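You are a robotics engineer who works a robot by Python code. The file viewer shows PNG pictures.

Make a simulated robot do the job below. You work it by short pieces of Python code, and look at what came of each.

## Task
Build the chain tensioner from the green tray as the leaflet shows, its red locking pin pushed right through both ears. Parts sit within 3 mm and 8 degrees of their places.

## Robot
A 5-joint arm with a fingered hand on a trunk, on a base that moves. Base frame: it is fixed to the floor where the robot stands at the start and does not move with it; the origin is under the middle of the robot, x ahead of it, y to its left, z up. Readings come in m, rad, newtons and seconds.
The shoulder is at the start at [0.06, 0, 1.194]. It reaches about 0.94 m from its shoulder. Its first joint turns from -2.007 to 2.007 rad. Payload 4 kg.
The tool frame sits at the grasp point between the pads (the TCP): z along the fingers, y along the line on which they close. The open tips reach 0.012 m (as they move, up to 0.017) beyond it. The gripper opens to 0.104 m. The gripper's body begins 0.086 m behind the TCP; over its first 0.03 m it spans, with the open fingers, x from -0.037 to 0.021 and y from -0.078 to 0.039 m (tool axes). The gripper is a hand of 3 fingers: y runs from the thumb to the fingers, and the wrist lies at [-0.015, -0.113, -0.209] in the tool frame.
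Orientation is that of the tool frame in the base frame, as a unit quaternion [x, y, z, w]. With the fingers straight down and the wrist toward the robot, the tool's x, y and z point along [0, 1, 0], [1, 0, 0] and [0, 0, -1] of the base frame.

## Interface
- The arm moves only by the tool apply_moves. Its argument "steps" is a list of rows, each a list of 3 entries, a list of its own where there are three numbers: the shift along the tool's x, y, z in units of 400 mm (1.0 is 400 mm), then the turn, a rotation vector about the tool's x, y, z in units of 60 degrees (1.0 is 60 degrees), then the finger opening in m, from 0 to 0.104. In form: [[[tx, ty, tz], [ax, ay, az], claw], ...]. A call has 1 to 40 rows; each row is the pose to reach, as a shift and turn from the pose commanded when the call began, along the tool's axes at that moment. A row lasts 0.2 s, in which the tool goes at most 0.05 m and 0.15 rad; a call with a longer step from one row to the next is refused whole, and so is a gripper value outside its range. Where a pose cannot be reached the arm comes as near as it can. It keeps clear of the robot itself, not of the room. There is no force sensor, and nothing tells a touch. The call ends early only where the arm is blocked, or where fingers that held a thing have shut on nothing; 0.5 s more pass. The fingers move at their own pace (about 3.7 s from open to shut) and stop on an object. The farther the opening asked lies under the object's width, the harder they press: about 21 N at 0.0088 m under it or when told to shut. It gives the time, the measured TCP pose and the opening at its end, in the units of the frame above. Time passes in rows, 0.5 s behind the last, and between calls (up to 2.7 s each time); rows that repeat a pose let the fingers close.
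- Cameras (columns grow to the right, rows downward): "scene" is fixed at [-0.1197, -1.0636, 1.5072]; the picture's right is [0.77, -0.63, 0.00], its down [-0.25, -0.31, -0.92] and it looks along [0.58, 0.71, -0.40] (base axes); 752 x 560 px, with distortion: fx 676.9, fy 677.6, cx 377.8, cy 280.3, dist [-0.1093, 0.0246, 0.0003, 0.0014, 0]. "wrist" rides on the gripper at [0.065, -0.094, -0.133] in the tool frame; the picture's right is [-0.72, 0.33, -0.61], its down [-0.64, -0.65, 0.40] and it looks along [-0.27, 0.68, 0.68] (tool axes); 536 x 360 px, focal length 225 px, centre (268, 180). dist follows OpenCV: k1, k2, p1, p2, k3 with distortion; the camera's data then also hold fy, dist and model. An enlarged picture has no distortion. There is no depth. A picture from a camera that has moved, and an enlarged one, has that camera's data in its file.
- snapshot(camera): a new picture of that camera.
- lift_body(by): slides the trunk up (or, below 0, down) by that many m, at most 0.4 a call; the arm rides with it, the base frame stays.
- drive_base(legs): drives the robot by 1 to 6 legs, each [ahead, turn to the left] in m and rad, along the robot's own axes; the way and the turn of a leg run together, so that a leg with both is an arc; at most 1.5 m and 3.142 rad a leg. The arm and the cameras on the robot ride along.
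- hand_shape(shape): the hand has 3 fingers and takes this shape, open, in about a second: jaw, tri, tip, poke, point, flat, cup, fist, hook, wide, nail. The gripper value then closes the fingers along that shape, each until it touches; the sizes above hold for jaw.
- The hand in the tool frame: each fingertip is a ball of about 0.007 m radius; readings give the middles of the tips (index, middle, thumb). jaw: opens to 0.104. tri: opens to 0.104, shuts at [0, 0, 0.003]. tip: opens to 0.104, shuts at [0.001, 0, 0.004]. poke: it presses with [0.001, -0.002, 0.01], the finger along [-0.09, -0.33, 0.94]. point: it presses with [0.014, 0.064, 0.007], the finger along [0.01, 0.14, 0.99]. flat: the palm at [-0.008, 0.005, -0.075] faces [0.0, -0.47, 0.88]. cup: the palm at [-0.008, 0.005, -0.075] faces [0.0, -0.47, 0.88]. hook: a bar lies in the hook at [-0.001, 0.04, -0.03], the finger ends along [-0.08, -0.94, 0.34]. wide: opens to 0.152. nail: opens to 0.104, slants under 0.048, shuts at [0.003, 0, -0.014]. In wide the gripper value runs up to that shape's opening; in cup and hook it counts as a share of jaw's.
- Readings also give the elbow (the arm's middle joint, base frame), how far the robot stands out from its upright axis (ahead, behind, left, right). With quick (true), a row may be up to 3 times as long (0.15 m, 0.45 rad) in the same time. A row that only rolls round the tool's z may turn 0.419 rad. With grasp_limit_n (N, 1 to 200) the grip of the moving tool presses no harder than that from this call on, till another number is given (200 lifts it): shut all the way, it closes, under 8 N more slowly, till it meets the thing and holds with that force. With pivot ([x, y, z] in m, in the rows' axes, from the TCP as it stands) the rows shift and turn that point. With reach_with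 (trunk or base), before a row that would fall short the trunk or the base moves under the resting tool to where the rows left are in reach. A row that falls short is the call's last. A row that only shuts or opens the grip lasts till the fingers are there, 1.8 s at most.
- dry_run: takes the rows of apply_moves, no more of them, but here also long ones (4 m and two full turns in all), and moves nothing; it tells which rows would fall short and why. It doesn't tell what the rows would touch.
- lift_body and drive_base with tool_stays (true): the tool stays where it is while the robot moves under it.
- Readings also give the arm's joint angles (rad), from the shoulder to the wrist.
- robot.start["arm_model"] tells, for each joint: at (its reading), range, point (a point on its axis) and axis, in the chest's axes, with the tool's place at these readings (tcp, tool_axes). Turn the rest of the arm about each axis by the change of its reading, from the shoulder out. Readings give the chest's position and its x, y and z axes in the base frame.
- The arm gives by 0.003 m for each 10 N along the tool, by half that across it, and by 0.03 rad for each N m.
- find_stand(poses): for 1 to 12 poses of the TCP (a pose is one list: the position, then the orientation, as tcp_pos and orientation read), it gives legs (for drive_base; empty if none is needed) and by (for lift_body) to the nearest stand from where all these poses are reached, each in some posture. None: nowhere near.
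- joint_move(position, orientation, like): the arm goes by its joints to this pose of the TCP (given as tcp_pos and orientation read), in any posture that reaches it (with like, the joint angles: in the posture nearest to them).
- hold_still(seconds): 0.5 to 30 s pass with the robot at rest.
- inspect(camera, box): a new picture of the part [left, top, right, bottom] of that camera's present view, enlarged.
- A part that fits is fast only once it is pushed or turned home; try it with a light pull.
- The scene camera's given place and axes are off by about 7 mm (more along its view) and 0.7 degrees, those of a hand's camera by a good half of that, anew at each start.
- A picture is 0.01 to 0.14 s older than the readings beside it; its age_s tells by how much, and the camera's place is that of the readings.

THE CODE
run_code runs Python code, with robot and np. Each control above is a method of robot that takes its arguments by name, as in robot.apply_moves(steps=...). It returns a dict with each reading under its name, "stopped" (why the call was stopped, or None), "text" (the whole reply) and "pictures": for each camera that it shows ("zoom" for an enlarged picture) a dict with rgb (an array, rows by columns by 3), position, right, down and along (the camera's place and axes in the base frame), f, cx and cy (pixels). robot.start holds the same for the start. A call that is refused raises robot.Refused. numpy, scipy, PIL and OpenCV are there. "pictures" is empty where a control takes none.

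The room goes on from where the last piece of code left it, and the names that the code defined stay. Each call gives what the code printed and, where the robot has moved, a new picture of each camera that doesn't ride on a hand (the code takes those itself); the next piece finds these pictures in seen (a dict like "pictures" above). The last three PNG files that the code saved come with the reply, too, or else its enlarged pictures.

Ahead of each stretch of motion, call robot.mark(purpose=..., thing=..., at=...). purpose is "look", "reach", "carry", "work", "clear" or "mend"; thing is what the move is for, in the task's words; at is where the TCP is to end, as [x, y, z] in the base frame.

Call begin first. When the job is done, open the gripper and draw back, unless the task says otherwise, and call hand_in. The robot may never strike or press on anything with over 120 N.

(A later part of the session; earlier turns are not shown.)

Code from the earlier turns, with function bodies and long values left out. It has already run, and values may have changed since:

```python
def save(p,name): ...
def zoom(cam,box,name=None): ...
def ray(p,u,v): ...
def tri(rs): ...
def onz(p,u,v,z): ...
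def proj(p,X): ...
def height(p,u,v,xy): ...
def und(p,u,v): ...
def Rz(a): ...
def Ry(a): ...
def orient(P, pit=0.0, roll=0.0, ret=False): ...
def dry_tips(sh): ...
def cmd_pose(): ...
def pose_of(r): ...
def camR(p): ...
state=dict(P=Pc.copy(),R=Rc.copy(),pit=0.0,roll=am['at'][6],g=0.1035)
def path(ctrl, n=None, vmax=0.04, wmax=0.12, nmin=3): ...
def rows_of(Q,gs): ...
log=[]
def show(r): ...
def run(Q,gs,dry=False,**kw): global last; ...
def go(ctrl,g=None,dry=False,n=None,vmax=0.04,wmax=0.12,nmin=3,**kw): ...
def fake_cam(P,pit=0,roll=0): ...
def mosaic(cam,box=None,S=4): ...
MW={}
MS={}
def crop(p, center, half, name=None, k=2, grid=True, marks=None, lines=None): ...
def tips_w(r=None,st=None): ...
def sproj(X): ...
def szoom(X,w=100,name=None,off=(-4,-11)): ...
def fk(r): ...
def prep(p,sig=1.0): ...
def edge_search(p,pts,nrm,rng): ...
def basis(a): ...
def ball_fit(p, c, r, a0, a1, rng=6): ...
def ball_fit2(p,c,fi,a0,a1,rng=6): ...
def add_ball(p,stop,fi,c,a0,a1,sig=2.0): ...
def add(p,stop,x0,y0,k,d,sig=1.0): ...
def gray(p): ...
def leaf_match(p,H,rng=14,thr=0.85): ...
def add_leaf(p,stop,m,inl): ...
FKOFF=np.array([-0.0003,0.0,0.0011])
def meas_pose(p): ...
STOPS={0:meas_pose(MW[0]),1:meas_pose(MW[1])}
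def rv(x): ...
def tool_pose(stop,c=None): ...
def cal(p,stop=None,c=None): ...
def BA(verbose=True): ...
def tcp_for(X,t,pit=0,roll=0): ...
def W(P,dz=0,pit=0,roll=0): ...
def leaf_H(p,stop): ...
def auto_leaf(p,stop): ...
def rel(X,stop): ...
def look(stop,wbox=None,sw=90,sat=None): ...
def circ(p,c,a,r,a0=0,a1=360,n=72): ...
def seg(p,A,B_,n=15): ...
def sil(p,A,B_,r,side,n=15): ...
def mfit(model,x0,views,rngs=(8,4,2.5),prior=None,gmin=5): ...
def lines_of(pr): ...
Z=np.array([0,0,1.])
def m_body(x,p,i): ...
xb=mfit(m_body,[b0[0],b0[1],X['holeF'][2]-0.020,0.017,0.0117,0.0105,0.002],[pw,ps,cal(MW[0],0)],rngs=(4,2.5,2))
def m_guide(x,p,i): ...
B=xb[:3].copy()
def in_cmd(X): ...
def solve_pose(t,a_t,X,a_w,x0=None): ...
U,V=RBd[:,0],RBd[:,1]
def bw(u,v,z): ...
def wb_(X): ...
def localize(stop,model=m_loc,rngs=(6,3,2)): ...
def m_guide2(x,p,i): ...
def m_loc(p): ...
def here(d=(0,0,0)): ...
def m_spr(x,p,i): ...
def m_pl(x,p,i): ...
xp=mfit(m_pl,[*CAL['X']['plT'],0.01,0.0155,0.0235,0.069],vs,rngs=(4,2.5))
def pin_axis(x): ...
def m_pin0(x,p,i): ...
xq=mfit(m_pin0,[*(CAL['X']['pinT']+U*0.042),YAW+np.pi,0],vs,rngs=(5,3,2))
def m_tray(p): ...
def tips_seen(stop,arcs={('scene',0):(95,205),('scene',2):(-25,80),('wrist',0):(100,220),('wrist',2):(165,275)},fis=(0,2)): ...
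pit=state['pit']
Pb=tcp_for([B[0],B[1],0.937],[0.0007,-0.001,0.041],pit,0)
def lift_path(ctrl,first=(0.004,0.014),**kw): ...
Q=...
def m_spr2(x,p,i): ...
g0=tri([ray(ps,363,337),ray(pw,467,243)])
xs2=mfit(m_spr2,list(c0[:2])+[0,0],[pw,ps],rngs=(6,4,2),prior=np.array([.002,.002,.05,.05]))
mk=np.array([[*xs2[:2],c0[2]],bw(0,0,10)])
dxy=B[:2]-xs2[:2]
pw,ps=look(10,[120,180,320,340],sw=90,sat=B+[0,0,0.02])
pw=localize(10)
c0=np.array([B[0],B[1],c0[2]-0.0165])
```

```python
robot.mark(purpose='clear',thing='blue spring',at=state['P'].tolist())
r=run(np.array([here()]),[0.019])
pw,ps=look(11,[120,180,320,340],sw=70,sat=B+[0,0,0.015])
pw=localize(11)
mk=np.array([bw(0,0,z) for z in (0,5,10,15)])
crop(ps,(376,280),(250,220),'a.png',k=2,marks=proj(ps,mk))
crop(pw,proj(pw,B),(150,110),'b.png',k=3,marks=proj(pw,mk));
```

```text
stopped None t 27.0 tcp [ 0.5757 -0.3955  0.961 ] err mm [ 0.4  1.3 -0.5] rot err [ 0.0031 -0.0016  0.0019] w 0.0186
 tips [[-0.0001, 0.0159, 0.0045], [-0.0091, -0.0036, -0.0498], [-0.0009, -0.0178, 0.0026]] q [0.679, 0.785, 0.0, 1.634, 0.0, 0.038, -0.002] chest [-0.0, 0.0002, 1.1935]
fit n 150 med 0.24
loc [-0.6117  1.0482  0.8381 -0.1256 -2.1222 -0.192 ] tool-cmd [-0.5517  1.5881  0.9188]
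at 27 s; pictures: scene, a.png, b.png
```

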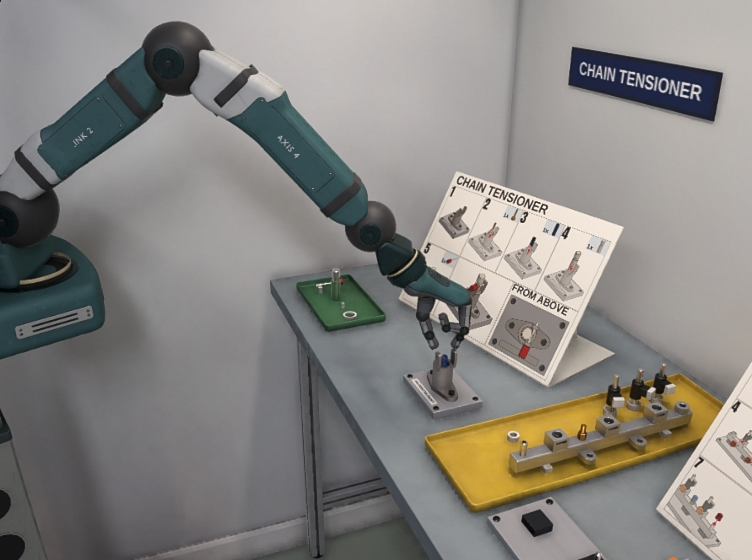

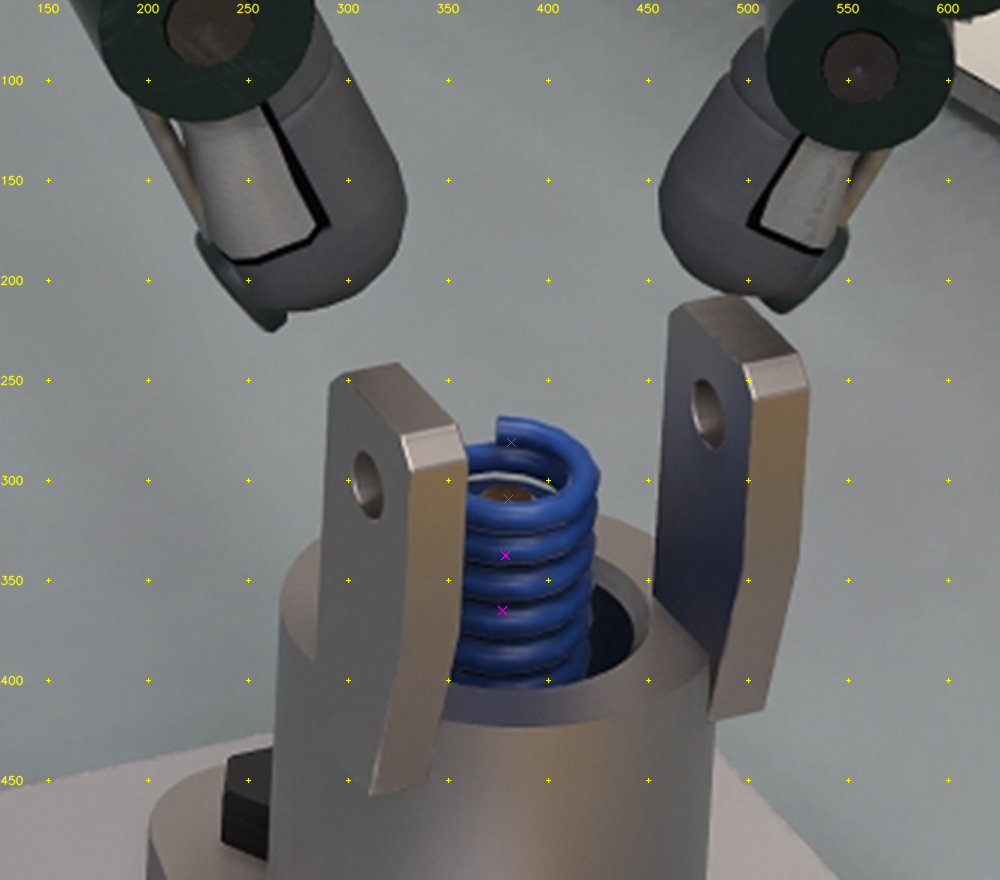

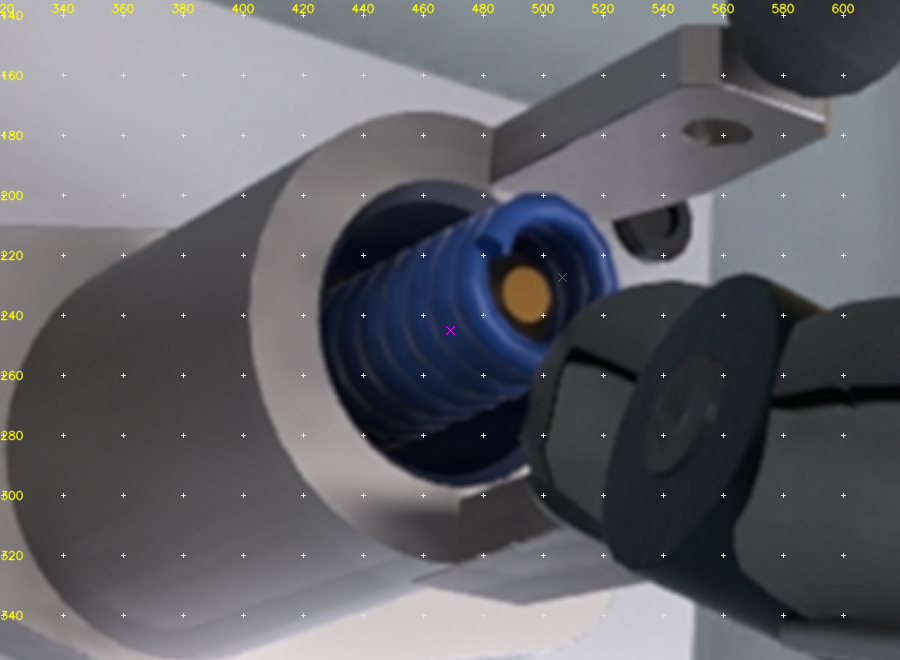

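```python
PT=xp[:3].copy();pit=-0.04
Pp=tcp_for(PT-[0,0,0.0055],[0.0010,0.0002,0.003],pit,0);print(Pp)
robot.mark(purpose='reach',thing='plunger',at=Pp.tolist())
r=go([here([0,0,0.045]),(0.615,-0.18,1.01,pit,0),W(Pp,0.07,pit),W(Pp,0.025,pit),W(Pp,0,pit)],g=0.032,vmax=0.038)
MW[12]=mosaic('wrist',[0,0,440,360]);STOPS[12]=meas_pose(MW[12]);MS[12]=szoom(state['P']+[0,0,-0.02],90)
def m_tray2(p): return m_pl(xp,p,2)[1:4]+m_pin0(xq,p,2)
pw=localize(12,m_tray2,rngs=(8,4,2));ps=cal(MS[12],12)
T=tips_seen(12,{('scene',0):(60,130),('scene',2):(-25,80),('wrist',0):(150,230),('wrist',2):(165,275)})
dv=(T[0]-T[2])/np.linalg.norm(T[0]-T[2]);mid=(T[0]+T[2])/2+dv*0.0006;print('mid-top',(mid-PT)*1e3,dv,rel(PT,12))
mk=np.vstack([T[0],T[2],PT])
crop(ps,(376,280),(200,220),'a.png',k=2.3,marks=proj(ps,mk))
crop(pw,(900,850),(300,240),'b.png',k=2,marks=proj(pw,mk),lines=lines_of(m_tray2(pw)));
```

```text
[0.6465 0.004  0.9316]
stopped None t 30.6 tcp [0.6474 0.0052 0.9291] err mm [ 0.9  1.2 -2.5] rot err [ 0.0019  0.0018 -0.0038] w 0.031
 tips [[-0.0007, 0.0228, 0.004], [-0.0087, -0.0039, -0.0474], [-0.0004, -0.0242, 0.0034]] q [0.019, 0.73, 0.0, 1.885, 0.0, -0.157, 0.003] chest [0.0001, 0.0003, 1.1935]
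fit n 124 med 0.3
loc [-0.2321  0.2812 -0.4741 -0.0716 -3.8734  0.4441] tool-cmd [-0.095   0.7801 -1.8598]
0 [0.6702 0.0051 0.9267] gap 0.04 tool [ 0.8009 23.6403  4.0721]
2 [0.6225 0.0057 0.9265] gap 0.5 tool [  0.4048 -23.9805   2.211 ]
mid-top [ 0.1413  0.3872 -7.5134] [ 0.9999 -0.0124  0.0031] [ 0.0002  0.0006 -0.0043]
at 31 s; pictures: scene, a.png, b.png
```

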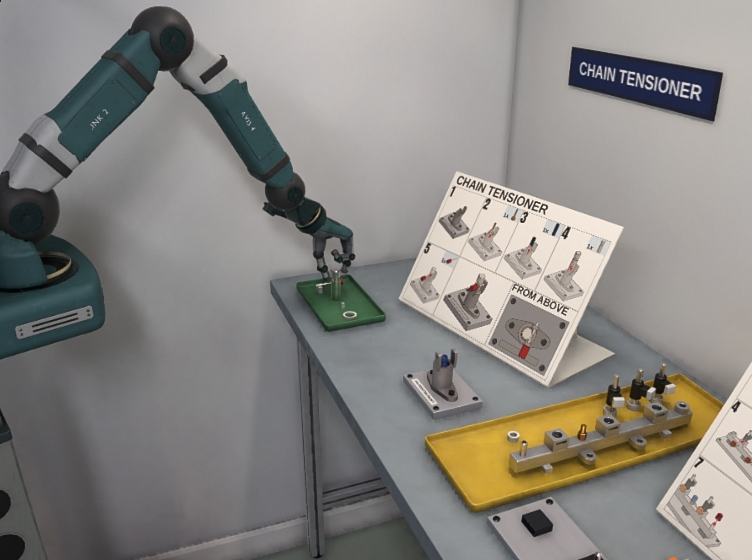

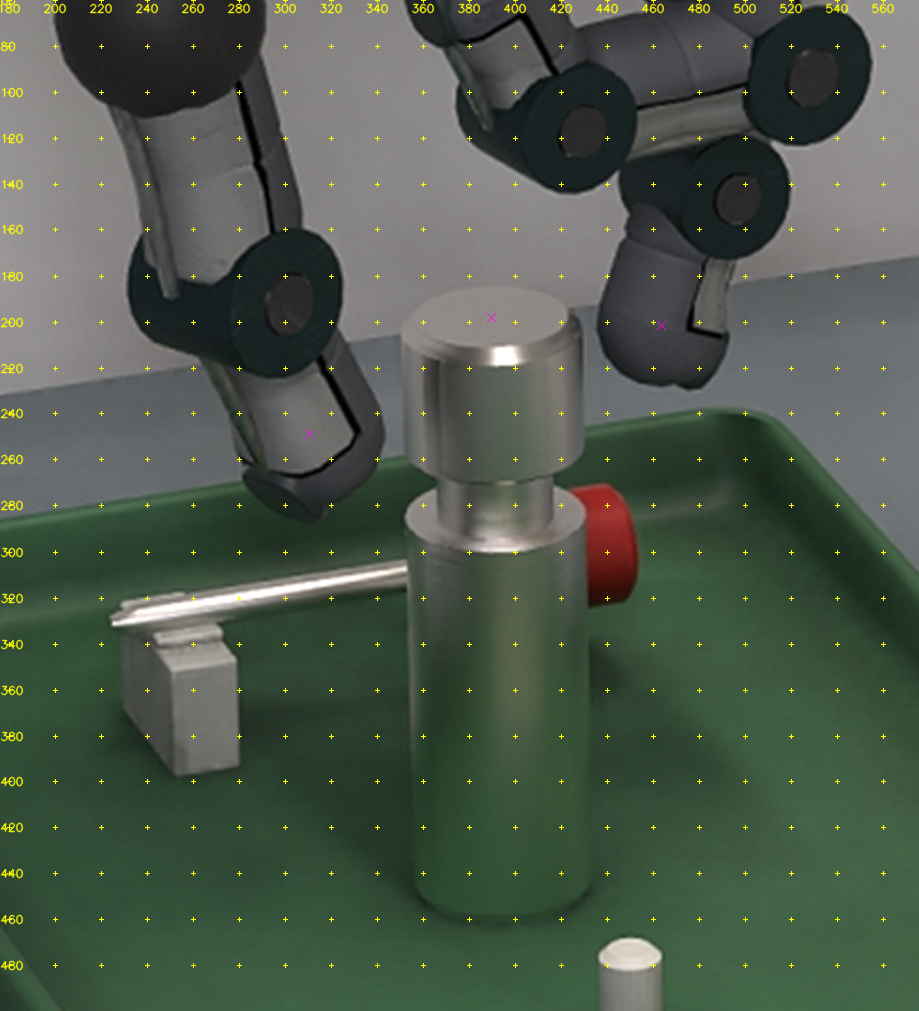

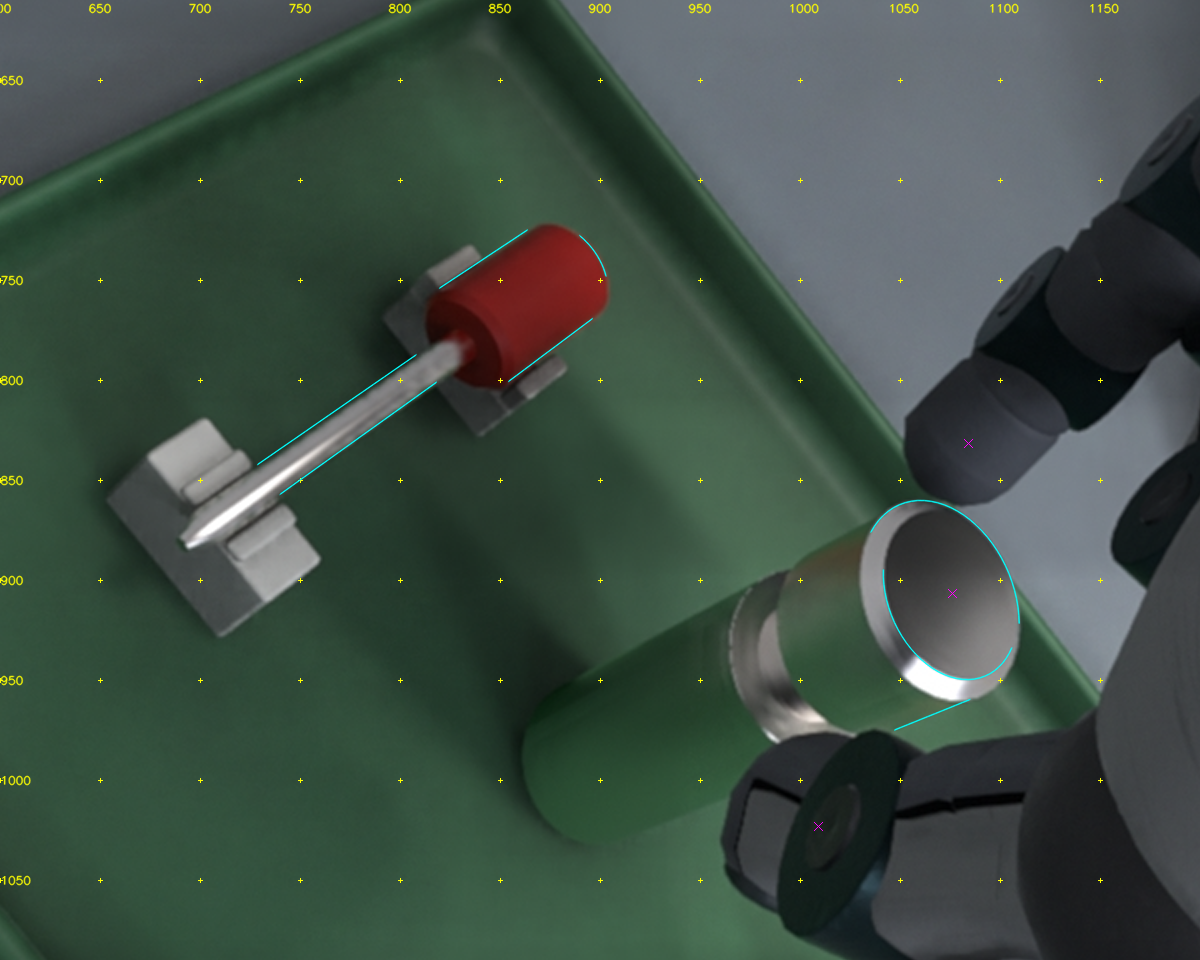

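```python
q=here([0,0,0.0012])
r=run(np.array([q,q]),[0.028,0.0],grasp_limit_n=12)
ft=np.array(r['fingertips']);gap=np.linalg.norm(ft[0]-ft[2]);print(gap)
p=szoom(state['P']+[0,0,-0.025],90,'c.png')
assert 0.027<gap<0.036
Pb=tcp_for([B[0],B[1],0.955],[0.0010,-0.0025,0.067],pit,0);print(Pb)
robot.mark(purpose='carry',thing='plunger',at=[Pb[0],Pb[1],0.962])
Q=lift_path([here([0,0,0.095]),(Pb[0]+0.025,Pb[1]+0.16,1.05,pit,0),W(Pb,0.025,pit),W(Pb,0,pit)],first=(0.004,0.018),vmax=0.034);print(Q[:5,:3],Q[-5:,:3])
r=run(Q,[0.0]*len(Q))
pw,ps=look(13,[120,180,320,340],sw=110,sat=B+[0,0,0.05])
pw=localize(13,lambda p:[m_loc(p)[i] for i in (0,1,2,3,4,7,8)])
c0=state['P']+state['R']@np.array([0.001,-0.0025,0.067])
mk=np.array([c0,c0+Z*0.07])
crop(ps,(376,280),(180,270),'a.png',k=2,marks=proj(ps,mk))
crop(pw,proj(pw,c0+Z*0.02),(180,130),'b.png',k=3,lines=lines_of(m_loc(pw)),marks=proj(pw,mk));
```

```text
stopped None t 32.3 tcp [0.6455 0.0033 0.9315] err mm [-1.  -0.7 -1.3] rot err [ 0.0019  0.0018 -0.0066] w 0.0146
 tips [[0.0006, 0.0129, 0.0033], [-0.0091, -0.0034, -0.0519], [-0.0004, -0.0161, 0.0035]] q [0.019, 0.724, 0.0, 1.888, 0.0, -0.155, 0.003] chest [0.0002, 0.0003, 1.1935]
0.02901792549442499
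[ 0.5746 -0.3956  1.022 ]
[[ 0.6465  0.004   0.9368]
 [ 0.6465  0.004   0.9508]
 [ 0.6464  0.0039  0.9563]
 [ 0.6459  0.0013  0.9726]
 [ 0.6435 -0.0109  0.9969]] [[ 0.5857 -0.3242  1.0483]
 [ 0.5806 -0.3567  1.0455]
 [ 0.5766 -0.3828  1.0383]
 [ 0.5747 -0.3946  1.0274]
 [ 0.5746 -0.3956  1.022 ]]
stopped None t 36.6 tcp [ 0.576  -0.3955  1.0225] err mm [1.4 0.1 0.5] rot err [ 0.0013 -0.0025 -0.0005] w 0.0146
 tips [[0.0006, 0.0129, 0.0033], [-0.0079, -0.0018, -0.0592], [-0.0004, -0.0161, 0.0035]] q [0.679, 0.67, 0.0, 1.637, 0.0, 0.148, 0.002] chest [0.0002, 0.0001, 1.1935]
fit n 151 med 0.29
loc [-0.2017  0.1138  0.1301 -0.1326 -7.0958 -0.0366] tool-cmd [ 0.4525 -0.0166  0.446 ]
at 37 s; pictures: scene, c.png, a.png, b.png
```

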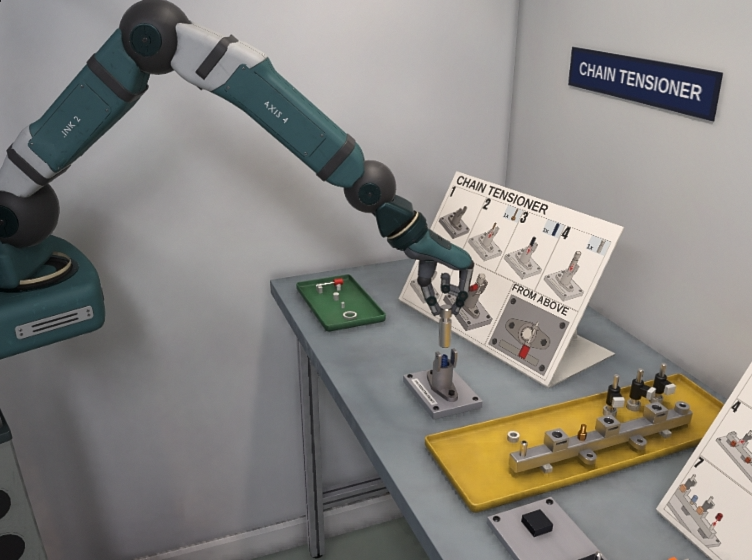

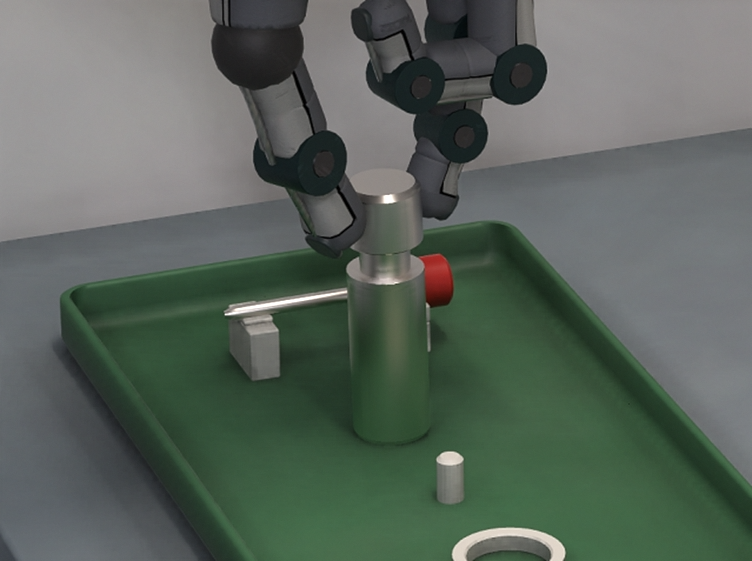

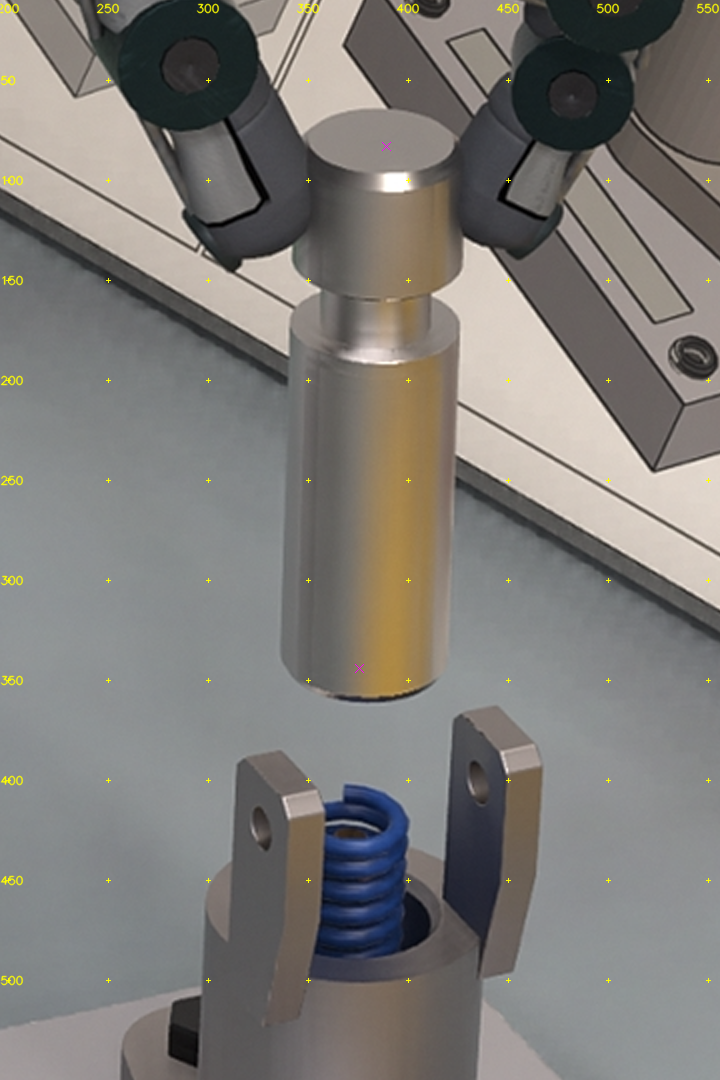

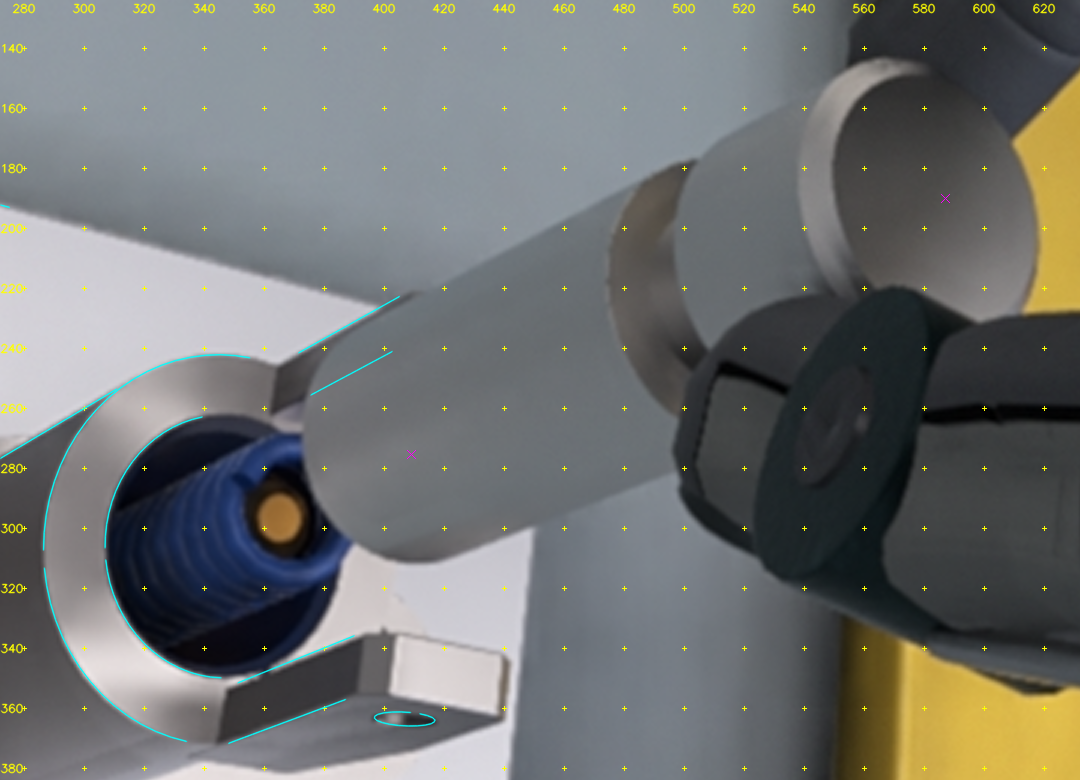

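```python
def m_pl2(x,p,i):
    c=x[:3];a=np.array([x[3],x[4],1.]);a/=np.linalg.norm(a)  # c: top centre
    if p['cam']=='scene': return [sil(p,c-a*.026,c-a*.066,.01,s,30) for s in(1,-1)]+[circ(p,c-a*.0156,a,.01,30,150),circ(p,c-a*.0244,a,.01,30,150),circ(p,c,a,.0085,30,150)]
    return [sil(p,c-a*.03,c-a*.066,.01,-1,25),sil(p,c-a*.04,c-a*.066,.01,1,25),circ(p,c-a*.0689,a,.01,90,215),circ(p,c,a,.0085,130,260),circ(p,c-a*.0156,a,.01,150,240),circ(p,c-a*.0244,a,.01,140,230)]
xp2=mfit(m_pl2,list(c0+Z*.07+[0,0.0005,0.0005])+[-0.02,0.],[pw,ps],rngs=(6,4,2));print(xp2)
ap=np.array([xp2[3],xp2[4],1]);ap/=np.linalg.norm(ap);print('top',wb_(xp2[:3]),'bottom',wb_(xp2[:3]-ap*.07))
c0=bw(0,0,0)
xs3=mfit(lambda x,p,i:[sil(p,np.r_[x,B[2]+.002],np.r_[x,B[2]+.01],.0064,-1,20)] if p['cam']=='scene' else [sil(p,np.r_[x,B[2]-.003],np.r_[x,B[2]+.008],.0064,s,20) for s in(1,-1)],B[:2],[pw,ps],rngs=(4,2),gmin=3);print('spring',wb_([*xs3,B[2]]))
crop(ps,(376,280),(150,270),'a.png',k=1.6,lines=lines_of(m_pl2(xp2,ps,1)))
crop(pw,(450,255),(180,130),'b.png',k=2.5,lines=lines_of(m_pl2(xp2,pw,0)));
SPIN=szoom(xq[:3]-U*0.01,60);pp=cal(SPIN)
crop(pp,(376,280),(300,200),'c.png',k=2,lines=lines_of(m_pin0(xq,pp,1)));
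```

```text
fit n 202 med 0.21
[ 0.5752 -0.3939  1.0254 -0.0189  0.0096]
top [ -0.4667   0.9456 103.7816] bottom [ 0.9946  0.6987 33.7973]
fit n 47 med 0.06
spring [-3.195  5.229  0.   ]
at 37 s; pictures: a.png, b.png, c.png
```

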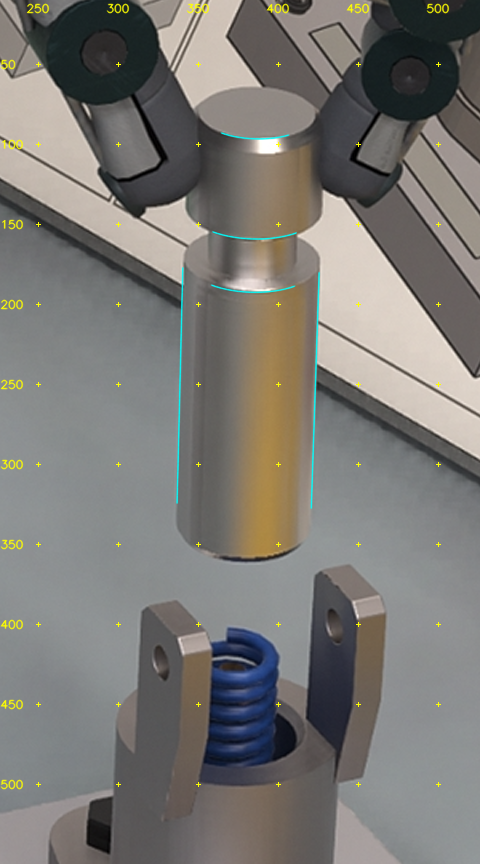

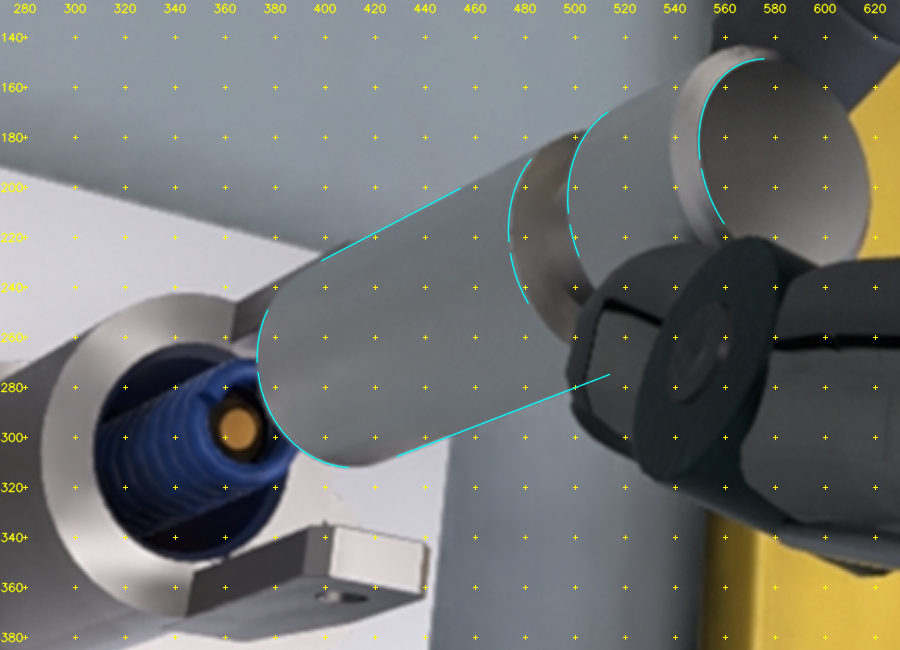

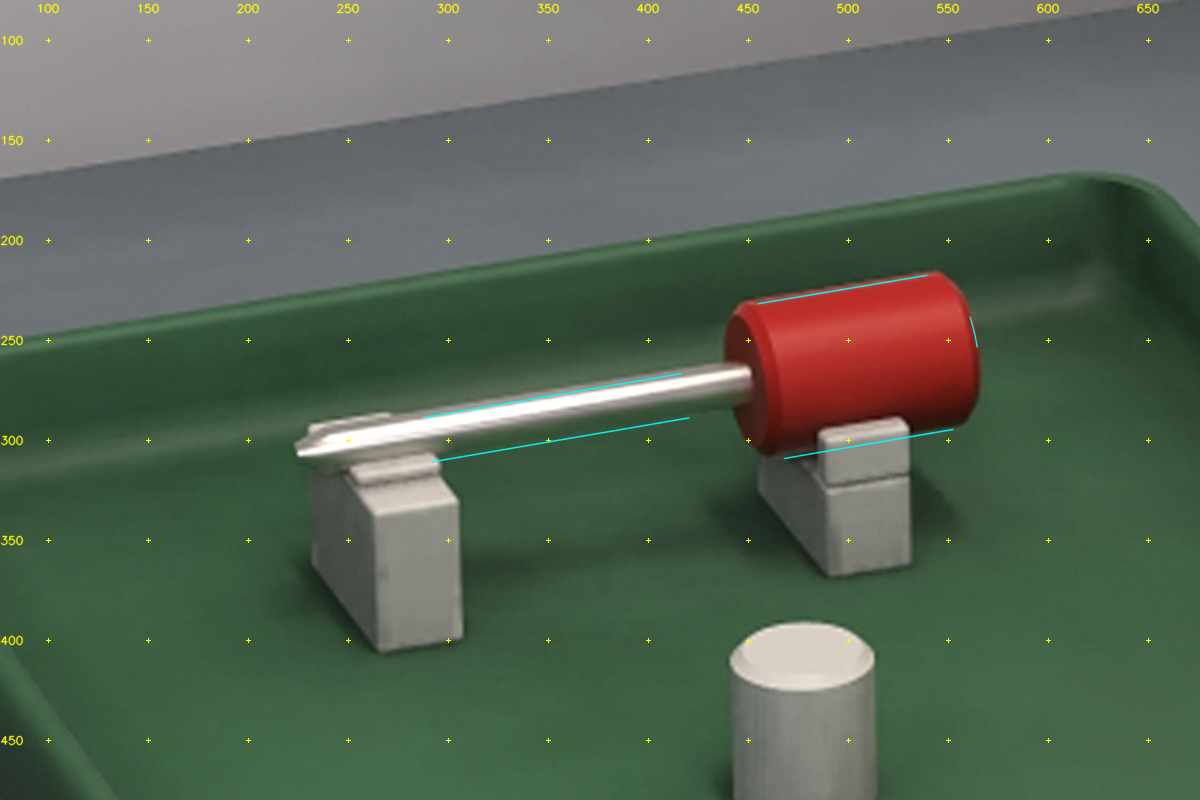

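```python
t_p=in_cmd(xp2[:3]-ap*.07);a_p=ap@state['R'];print(t_p,a_p)
Q=np.array([solve_pose(t_p,a_p,bw(0,0,z),Z) for z in (31,25,19,16)]);print(Q)
r=run(Q,[0.0]*len(Q))
pw,ps=look(14,[120,180,320,340],sw=100,sat=B+[0,0,0.04])
def m_loc2(p): return [circ(p,B,Z,xb[3],100,260),circ(p,B,Z,xb[4],90,240)]+[m_loc(p)[i] for i in (2,3,4,7,8)]+[seg(p,bw(-27.6,35,-47.7),bw(-27.6,-30,-47.7),20),seg(p,bw(-38.5,35,-47.7),bw(-38.5,-35,-47.7),20),seg(p,bw(-29,-40.1,-47.7),bw(-37,-40.1,-47.7),8),seg(p,bw(-29,39.9,-47.7),bw(-37,39.9,-47.7),8)]
pw=localize(14,m_loc2)
xp3=mfit(m_pl2,list(bw(0,0,86))+[0.,0.],[pw,ps],rngs=(6,4,2));print(xp3)
ap=np.array([xp3[3],xp3[4],1]);ap/=np.linalg.norm(ap);print('top',wb_(xp3[:3]),'bottom',wb_(xp3[:3]-ap*.07))
crop(ps,(376,280),(150,270),'a.png',k=1.8,lines=lines_of(m_pl2(xp3,ps,1)))
crop(pw,(450,255),(200,150),'b.png',k=2.5,lines=lines_of(m_pl2(xp3,pw,0)+m_loc2(pw)));
```

```text
[ 0.002  -0.0018  0.0666] [-0.0043  0.0193 -0.9998]
[[ 0.5747 -0.3967  1.0193 -0.0193 -0.007 ]
 [ 0.5747 -0.3967  1.0133 -0.0193 -0.007 ]
 [ 0.5747 -0.3967  1.0073 -0.0193 -0.007 ]
 [ 0.5747 -0.3967  1.0043 -0.0193 -0.007 ]]
stopped None t 37.8 tcp [ 0.5751 -0.3961  1.0042] err mm [ 0.4  0.6 -0.1] rot err [0.0027 0.0018 0.0008] w 0.0146
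 tips [[0.0006, 0.0129, 0.0033], [-0.0079, -0.0018, -0.0592], [-0.0004, -0.0161, 0.0035]] q [0.679, 0.71, 0.0, 1.618, 0.0, 0.15, -0.005] chest [0.0001, 0.0001, 1.1935]
fit n 197 med 0.27
loc [ 0.1922  0.7616  0.4834 -3.2771 -4.024  -0.0723] tool-cmd [0.4461 0.9974 0.3551]
fit n 213 med 0.25
[ 0.5755 -0.3945  1.0067  0.0066 -0.0023]
top [ 0.0619  0.4654 85.1271] bottom [-0.4265  0.4774 15.1288]
at 38 s; pictures: scene, a.png, b.png
```

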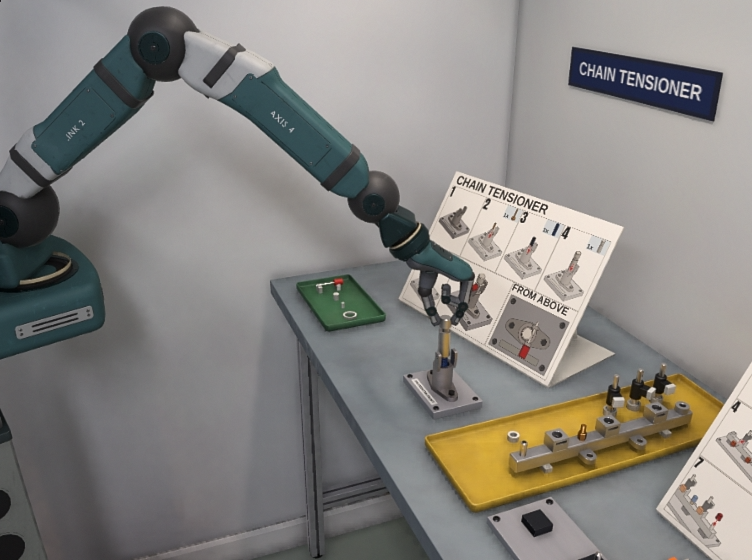

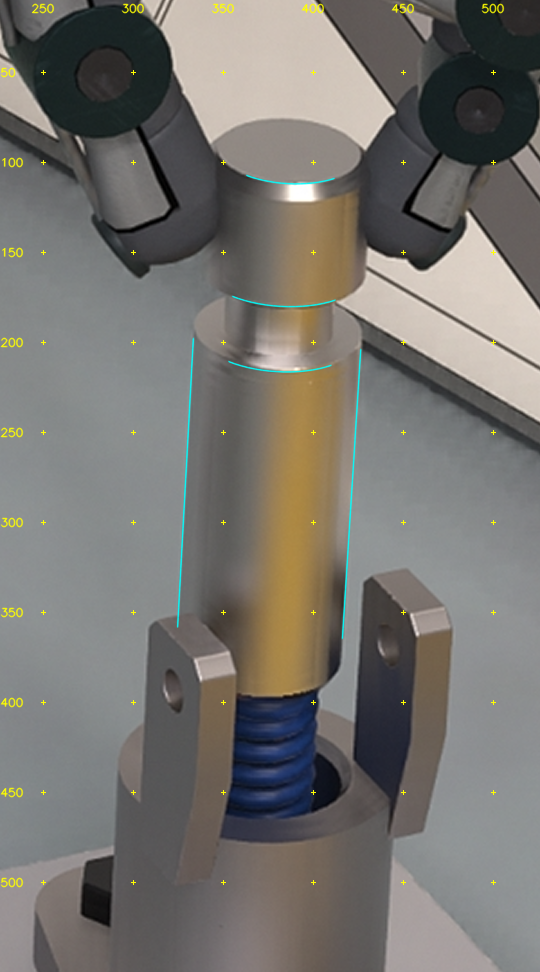

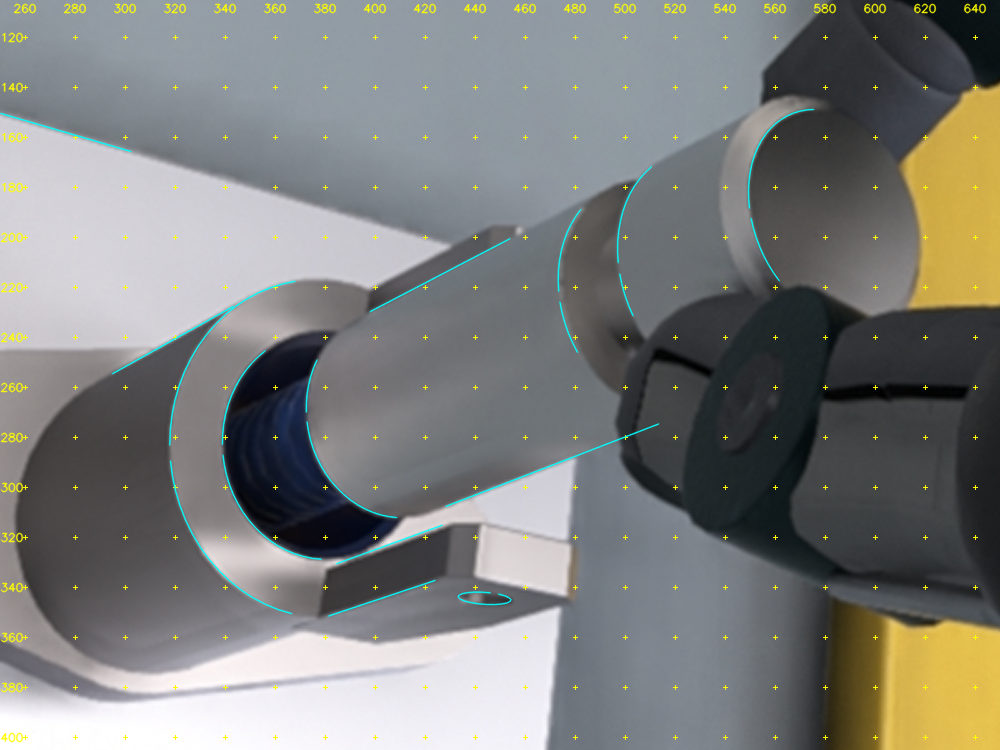

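```python
dxy=(0.0003*U-0.0005*V)[:2]
r=run(np.array([here([*dxy,-z*1e-3]) for z in (1.5,4,7,11,15,18,21)]),[0.0]*7)
p=szoom(B+[0,0,0.03],90);pp=cal(p)
crop(pp,(376,280),(180,250),'a.png',k=1.8,lines=lines_of(m_pl2(np.r_[bw(0,0,64.1),0,0],pp,1)));
```

```text
stopped None t 39.5 tcp [ 0.5751 -0.3977  0.9826] err mm [ 0.3 -0.5 -0.7] rot err [0.0027 0.0018 0.0014] w 0.0146
 tips [[0.0006, 0.0129, 0.0033], [-0.0079, -0.0018, -0.0592], [-0.0004, -0.0161, 0.0035]] q [0.679, 0.749, 0.0, 1.618, 0.0, 0.112, -0.007] chest [0.0002, 0.0001, 1.1935]
at 40 s; pictures: scene, a.png
```

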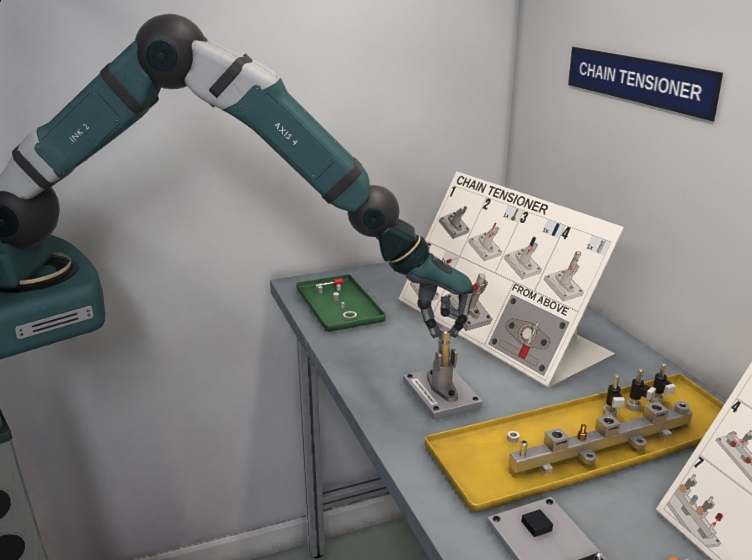

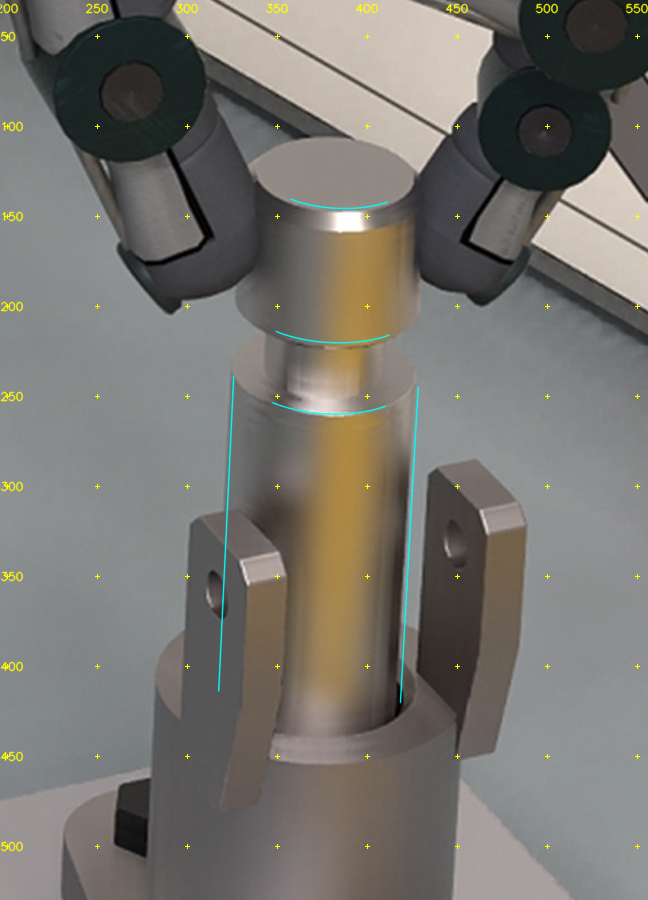

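```python
r=run(np.array([here([0,0,-z*1e-3]) for z in (3,9,15,19,22)]),[0.0]*5)
p=szoom(B+[0,0,0.025],70);pp=cal(p)
crop(pp,(376,280),(220,230),'a.png',k=1.8,lines=lines_of(m_pl2(np.r_[bw(0,0,41.6),0,0],pp,1)[2:]));
```

```text
stopped None t 40.8 tcp [ 0.5752 -0.3971  0.9611] err mm [ 0.4  0.1 -0.2] rot err [0.0027 0.0018 0.0014] w 0.0141
 tips [[-0.0005, 0.0135, 0.0031], [-0.0079, -0.0018, -0.0592], [0.0011, -0.0159, 0.003]] q [0.679, 0.789, 0.0, 1.616, 0.0, 0.072, -0.007] chest [0.0002, -0.0, 1.1935]
at 41 s; pictures: scene, a.png
```

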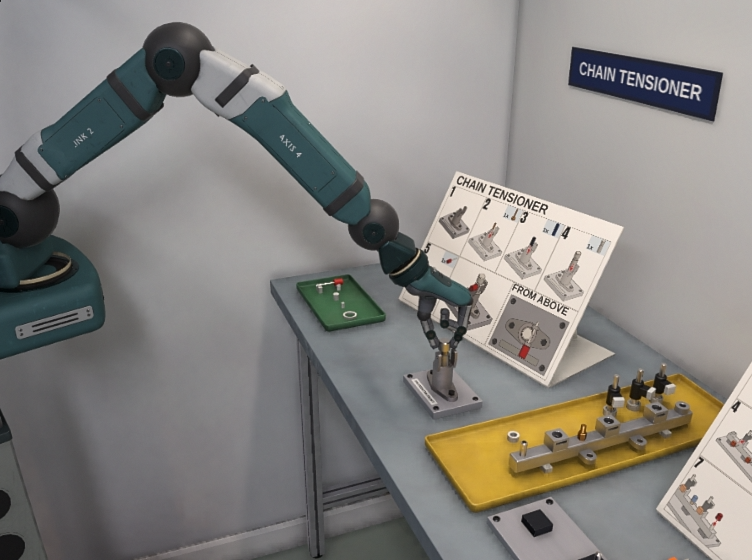

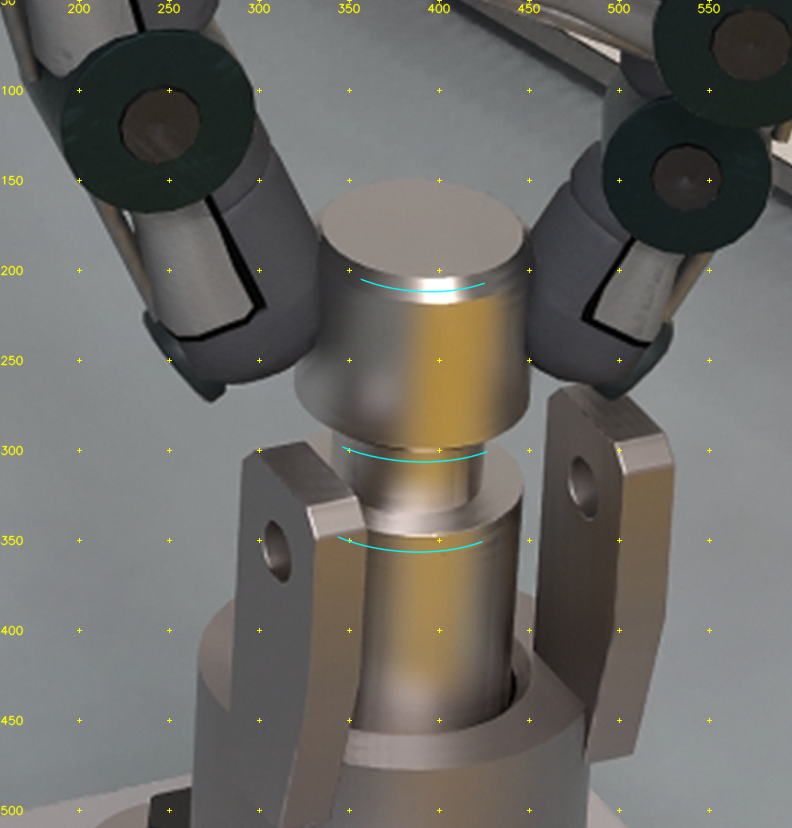

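```python
robot.mark(purpose='clear',thing='plunger',at=state['P'].tolist())
r=run(np.array([here()]),[0.027])
pw,ps=look(15,[120,180,320,340],sw=70,sat=B+[0,0,0.025])
pw=localize(15,lambda p:[m_loc2(p)[i] for i in (0,1,2,6,7,8,9,10)])
def m_pl3(x,p,i):
    c=x[:3];a=Z
    if p['cam']=='scene': return [sil(p,c-a*.003,c-a*.014,.01,s,15) for s in(1,-1)]+[circ(p,c-a*x[3],a,.01,30,120),circ(p,c-a*x[4],a,.01,30,110),circ(p,c,a,.0085,30,150)]
    return [circ(p,c,a,.0085,130,300),circ(p,c-a*x[3],a,.01,150,240),circ(p,c-a*x[4],a,.01,140,230)]
crop(ps,(376,280),(220,230),'a.png',k=2,lines=lines_of(m_pl3(np.r_[bw(0,0,40.2),.0156,.0244],ps,1)));
crop(pw,proj(pw,bw(0,0,20)),(150,110),'b.png',k=3,lines=lines_of(m_pl3(np.r_[bw(0,0,40.2),.0156,.0244],pw,1)));
```

```text
stopped None t 42.1 tcp [ 0.5752 -0.3971  0.961 ] err mm [ 0.4  0.1 -0.3] rot err [0.0027 0.0018 0.0014] w 0.0253
 tips [[0.0004, 0.0218, 0.0052], [-0.0084, -0.0041, -0.0511], [0.0009, -0.0225, 0.0025]] q [0.679, 0.791, 0.0, 1.616, 0.0, 0.072, -0.007] chest [-0.0, 0.0002, 1.1935]
fit n 154 med 0.23
loc [-0.3606  0.9097  0.3724 -2.2748 -5.4423 -0.1954] tool-cmd [-0.257   1.2412  0.2507]
at 42 s; pictures: scene, a.png, b.png
```

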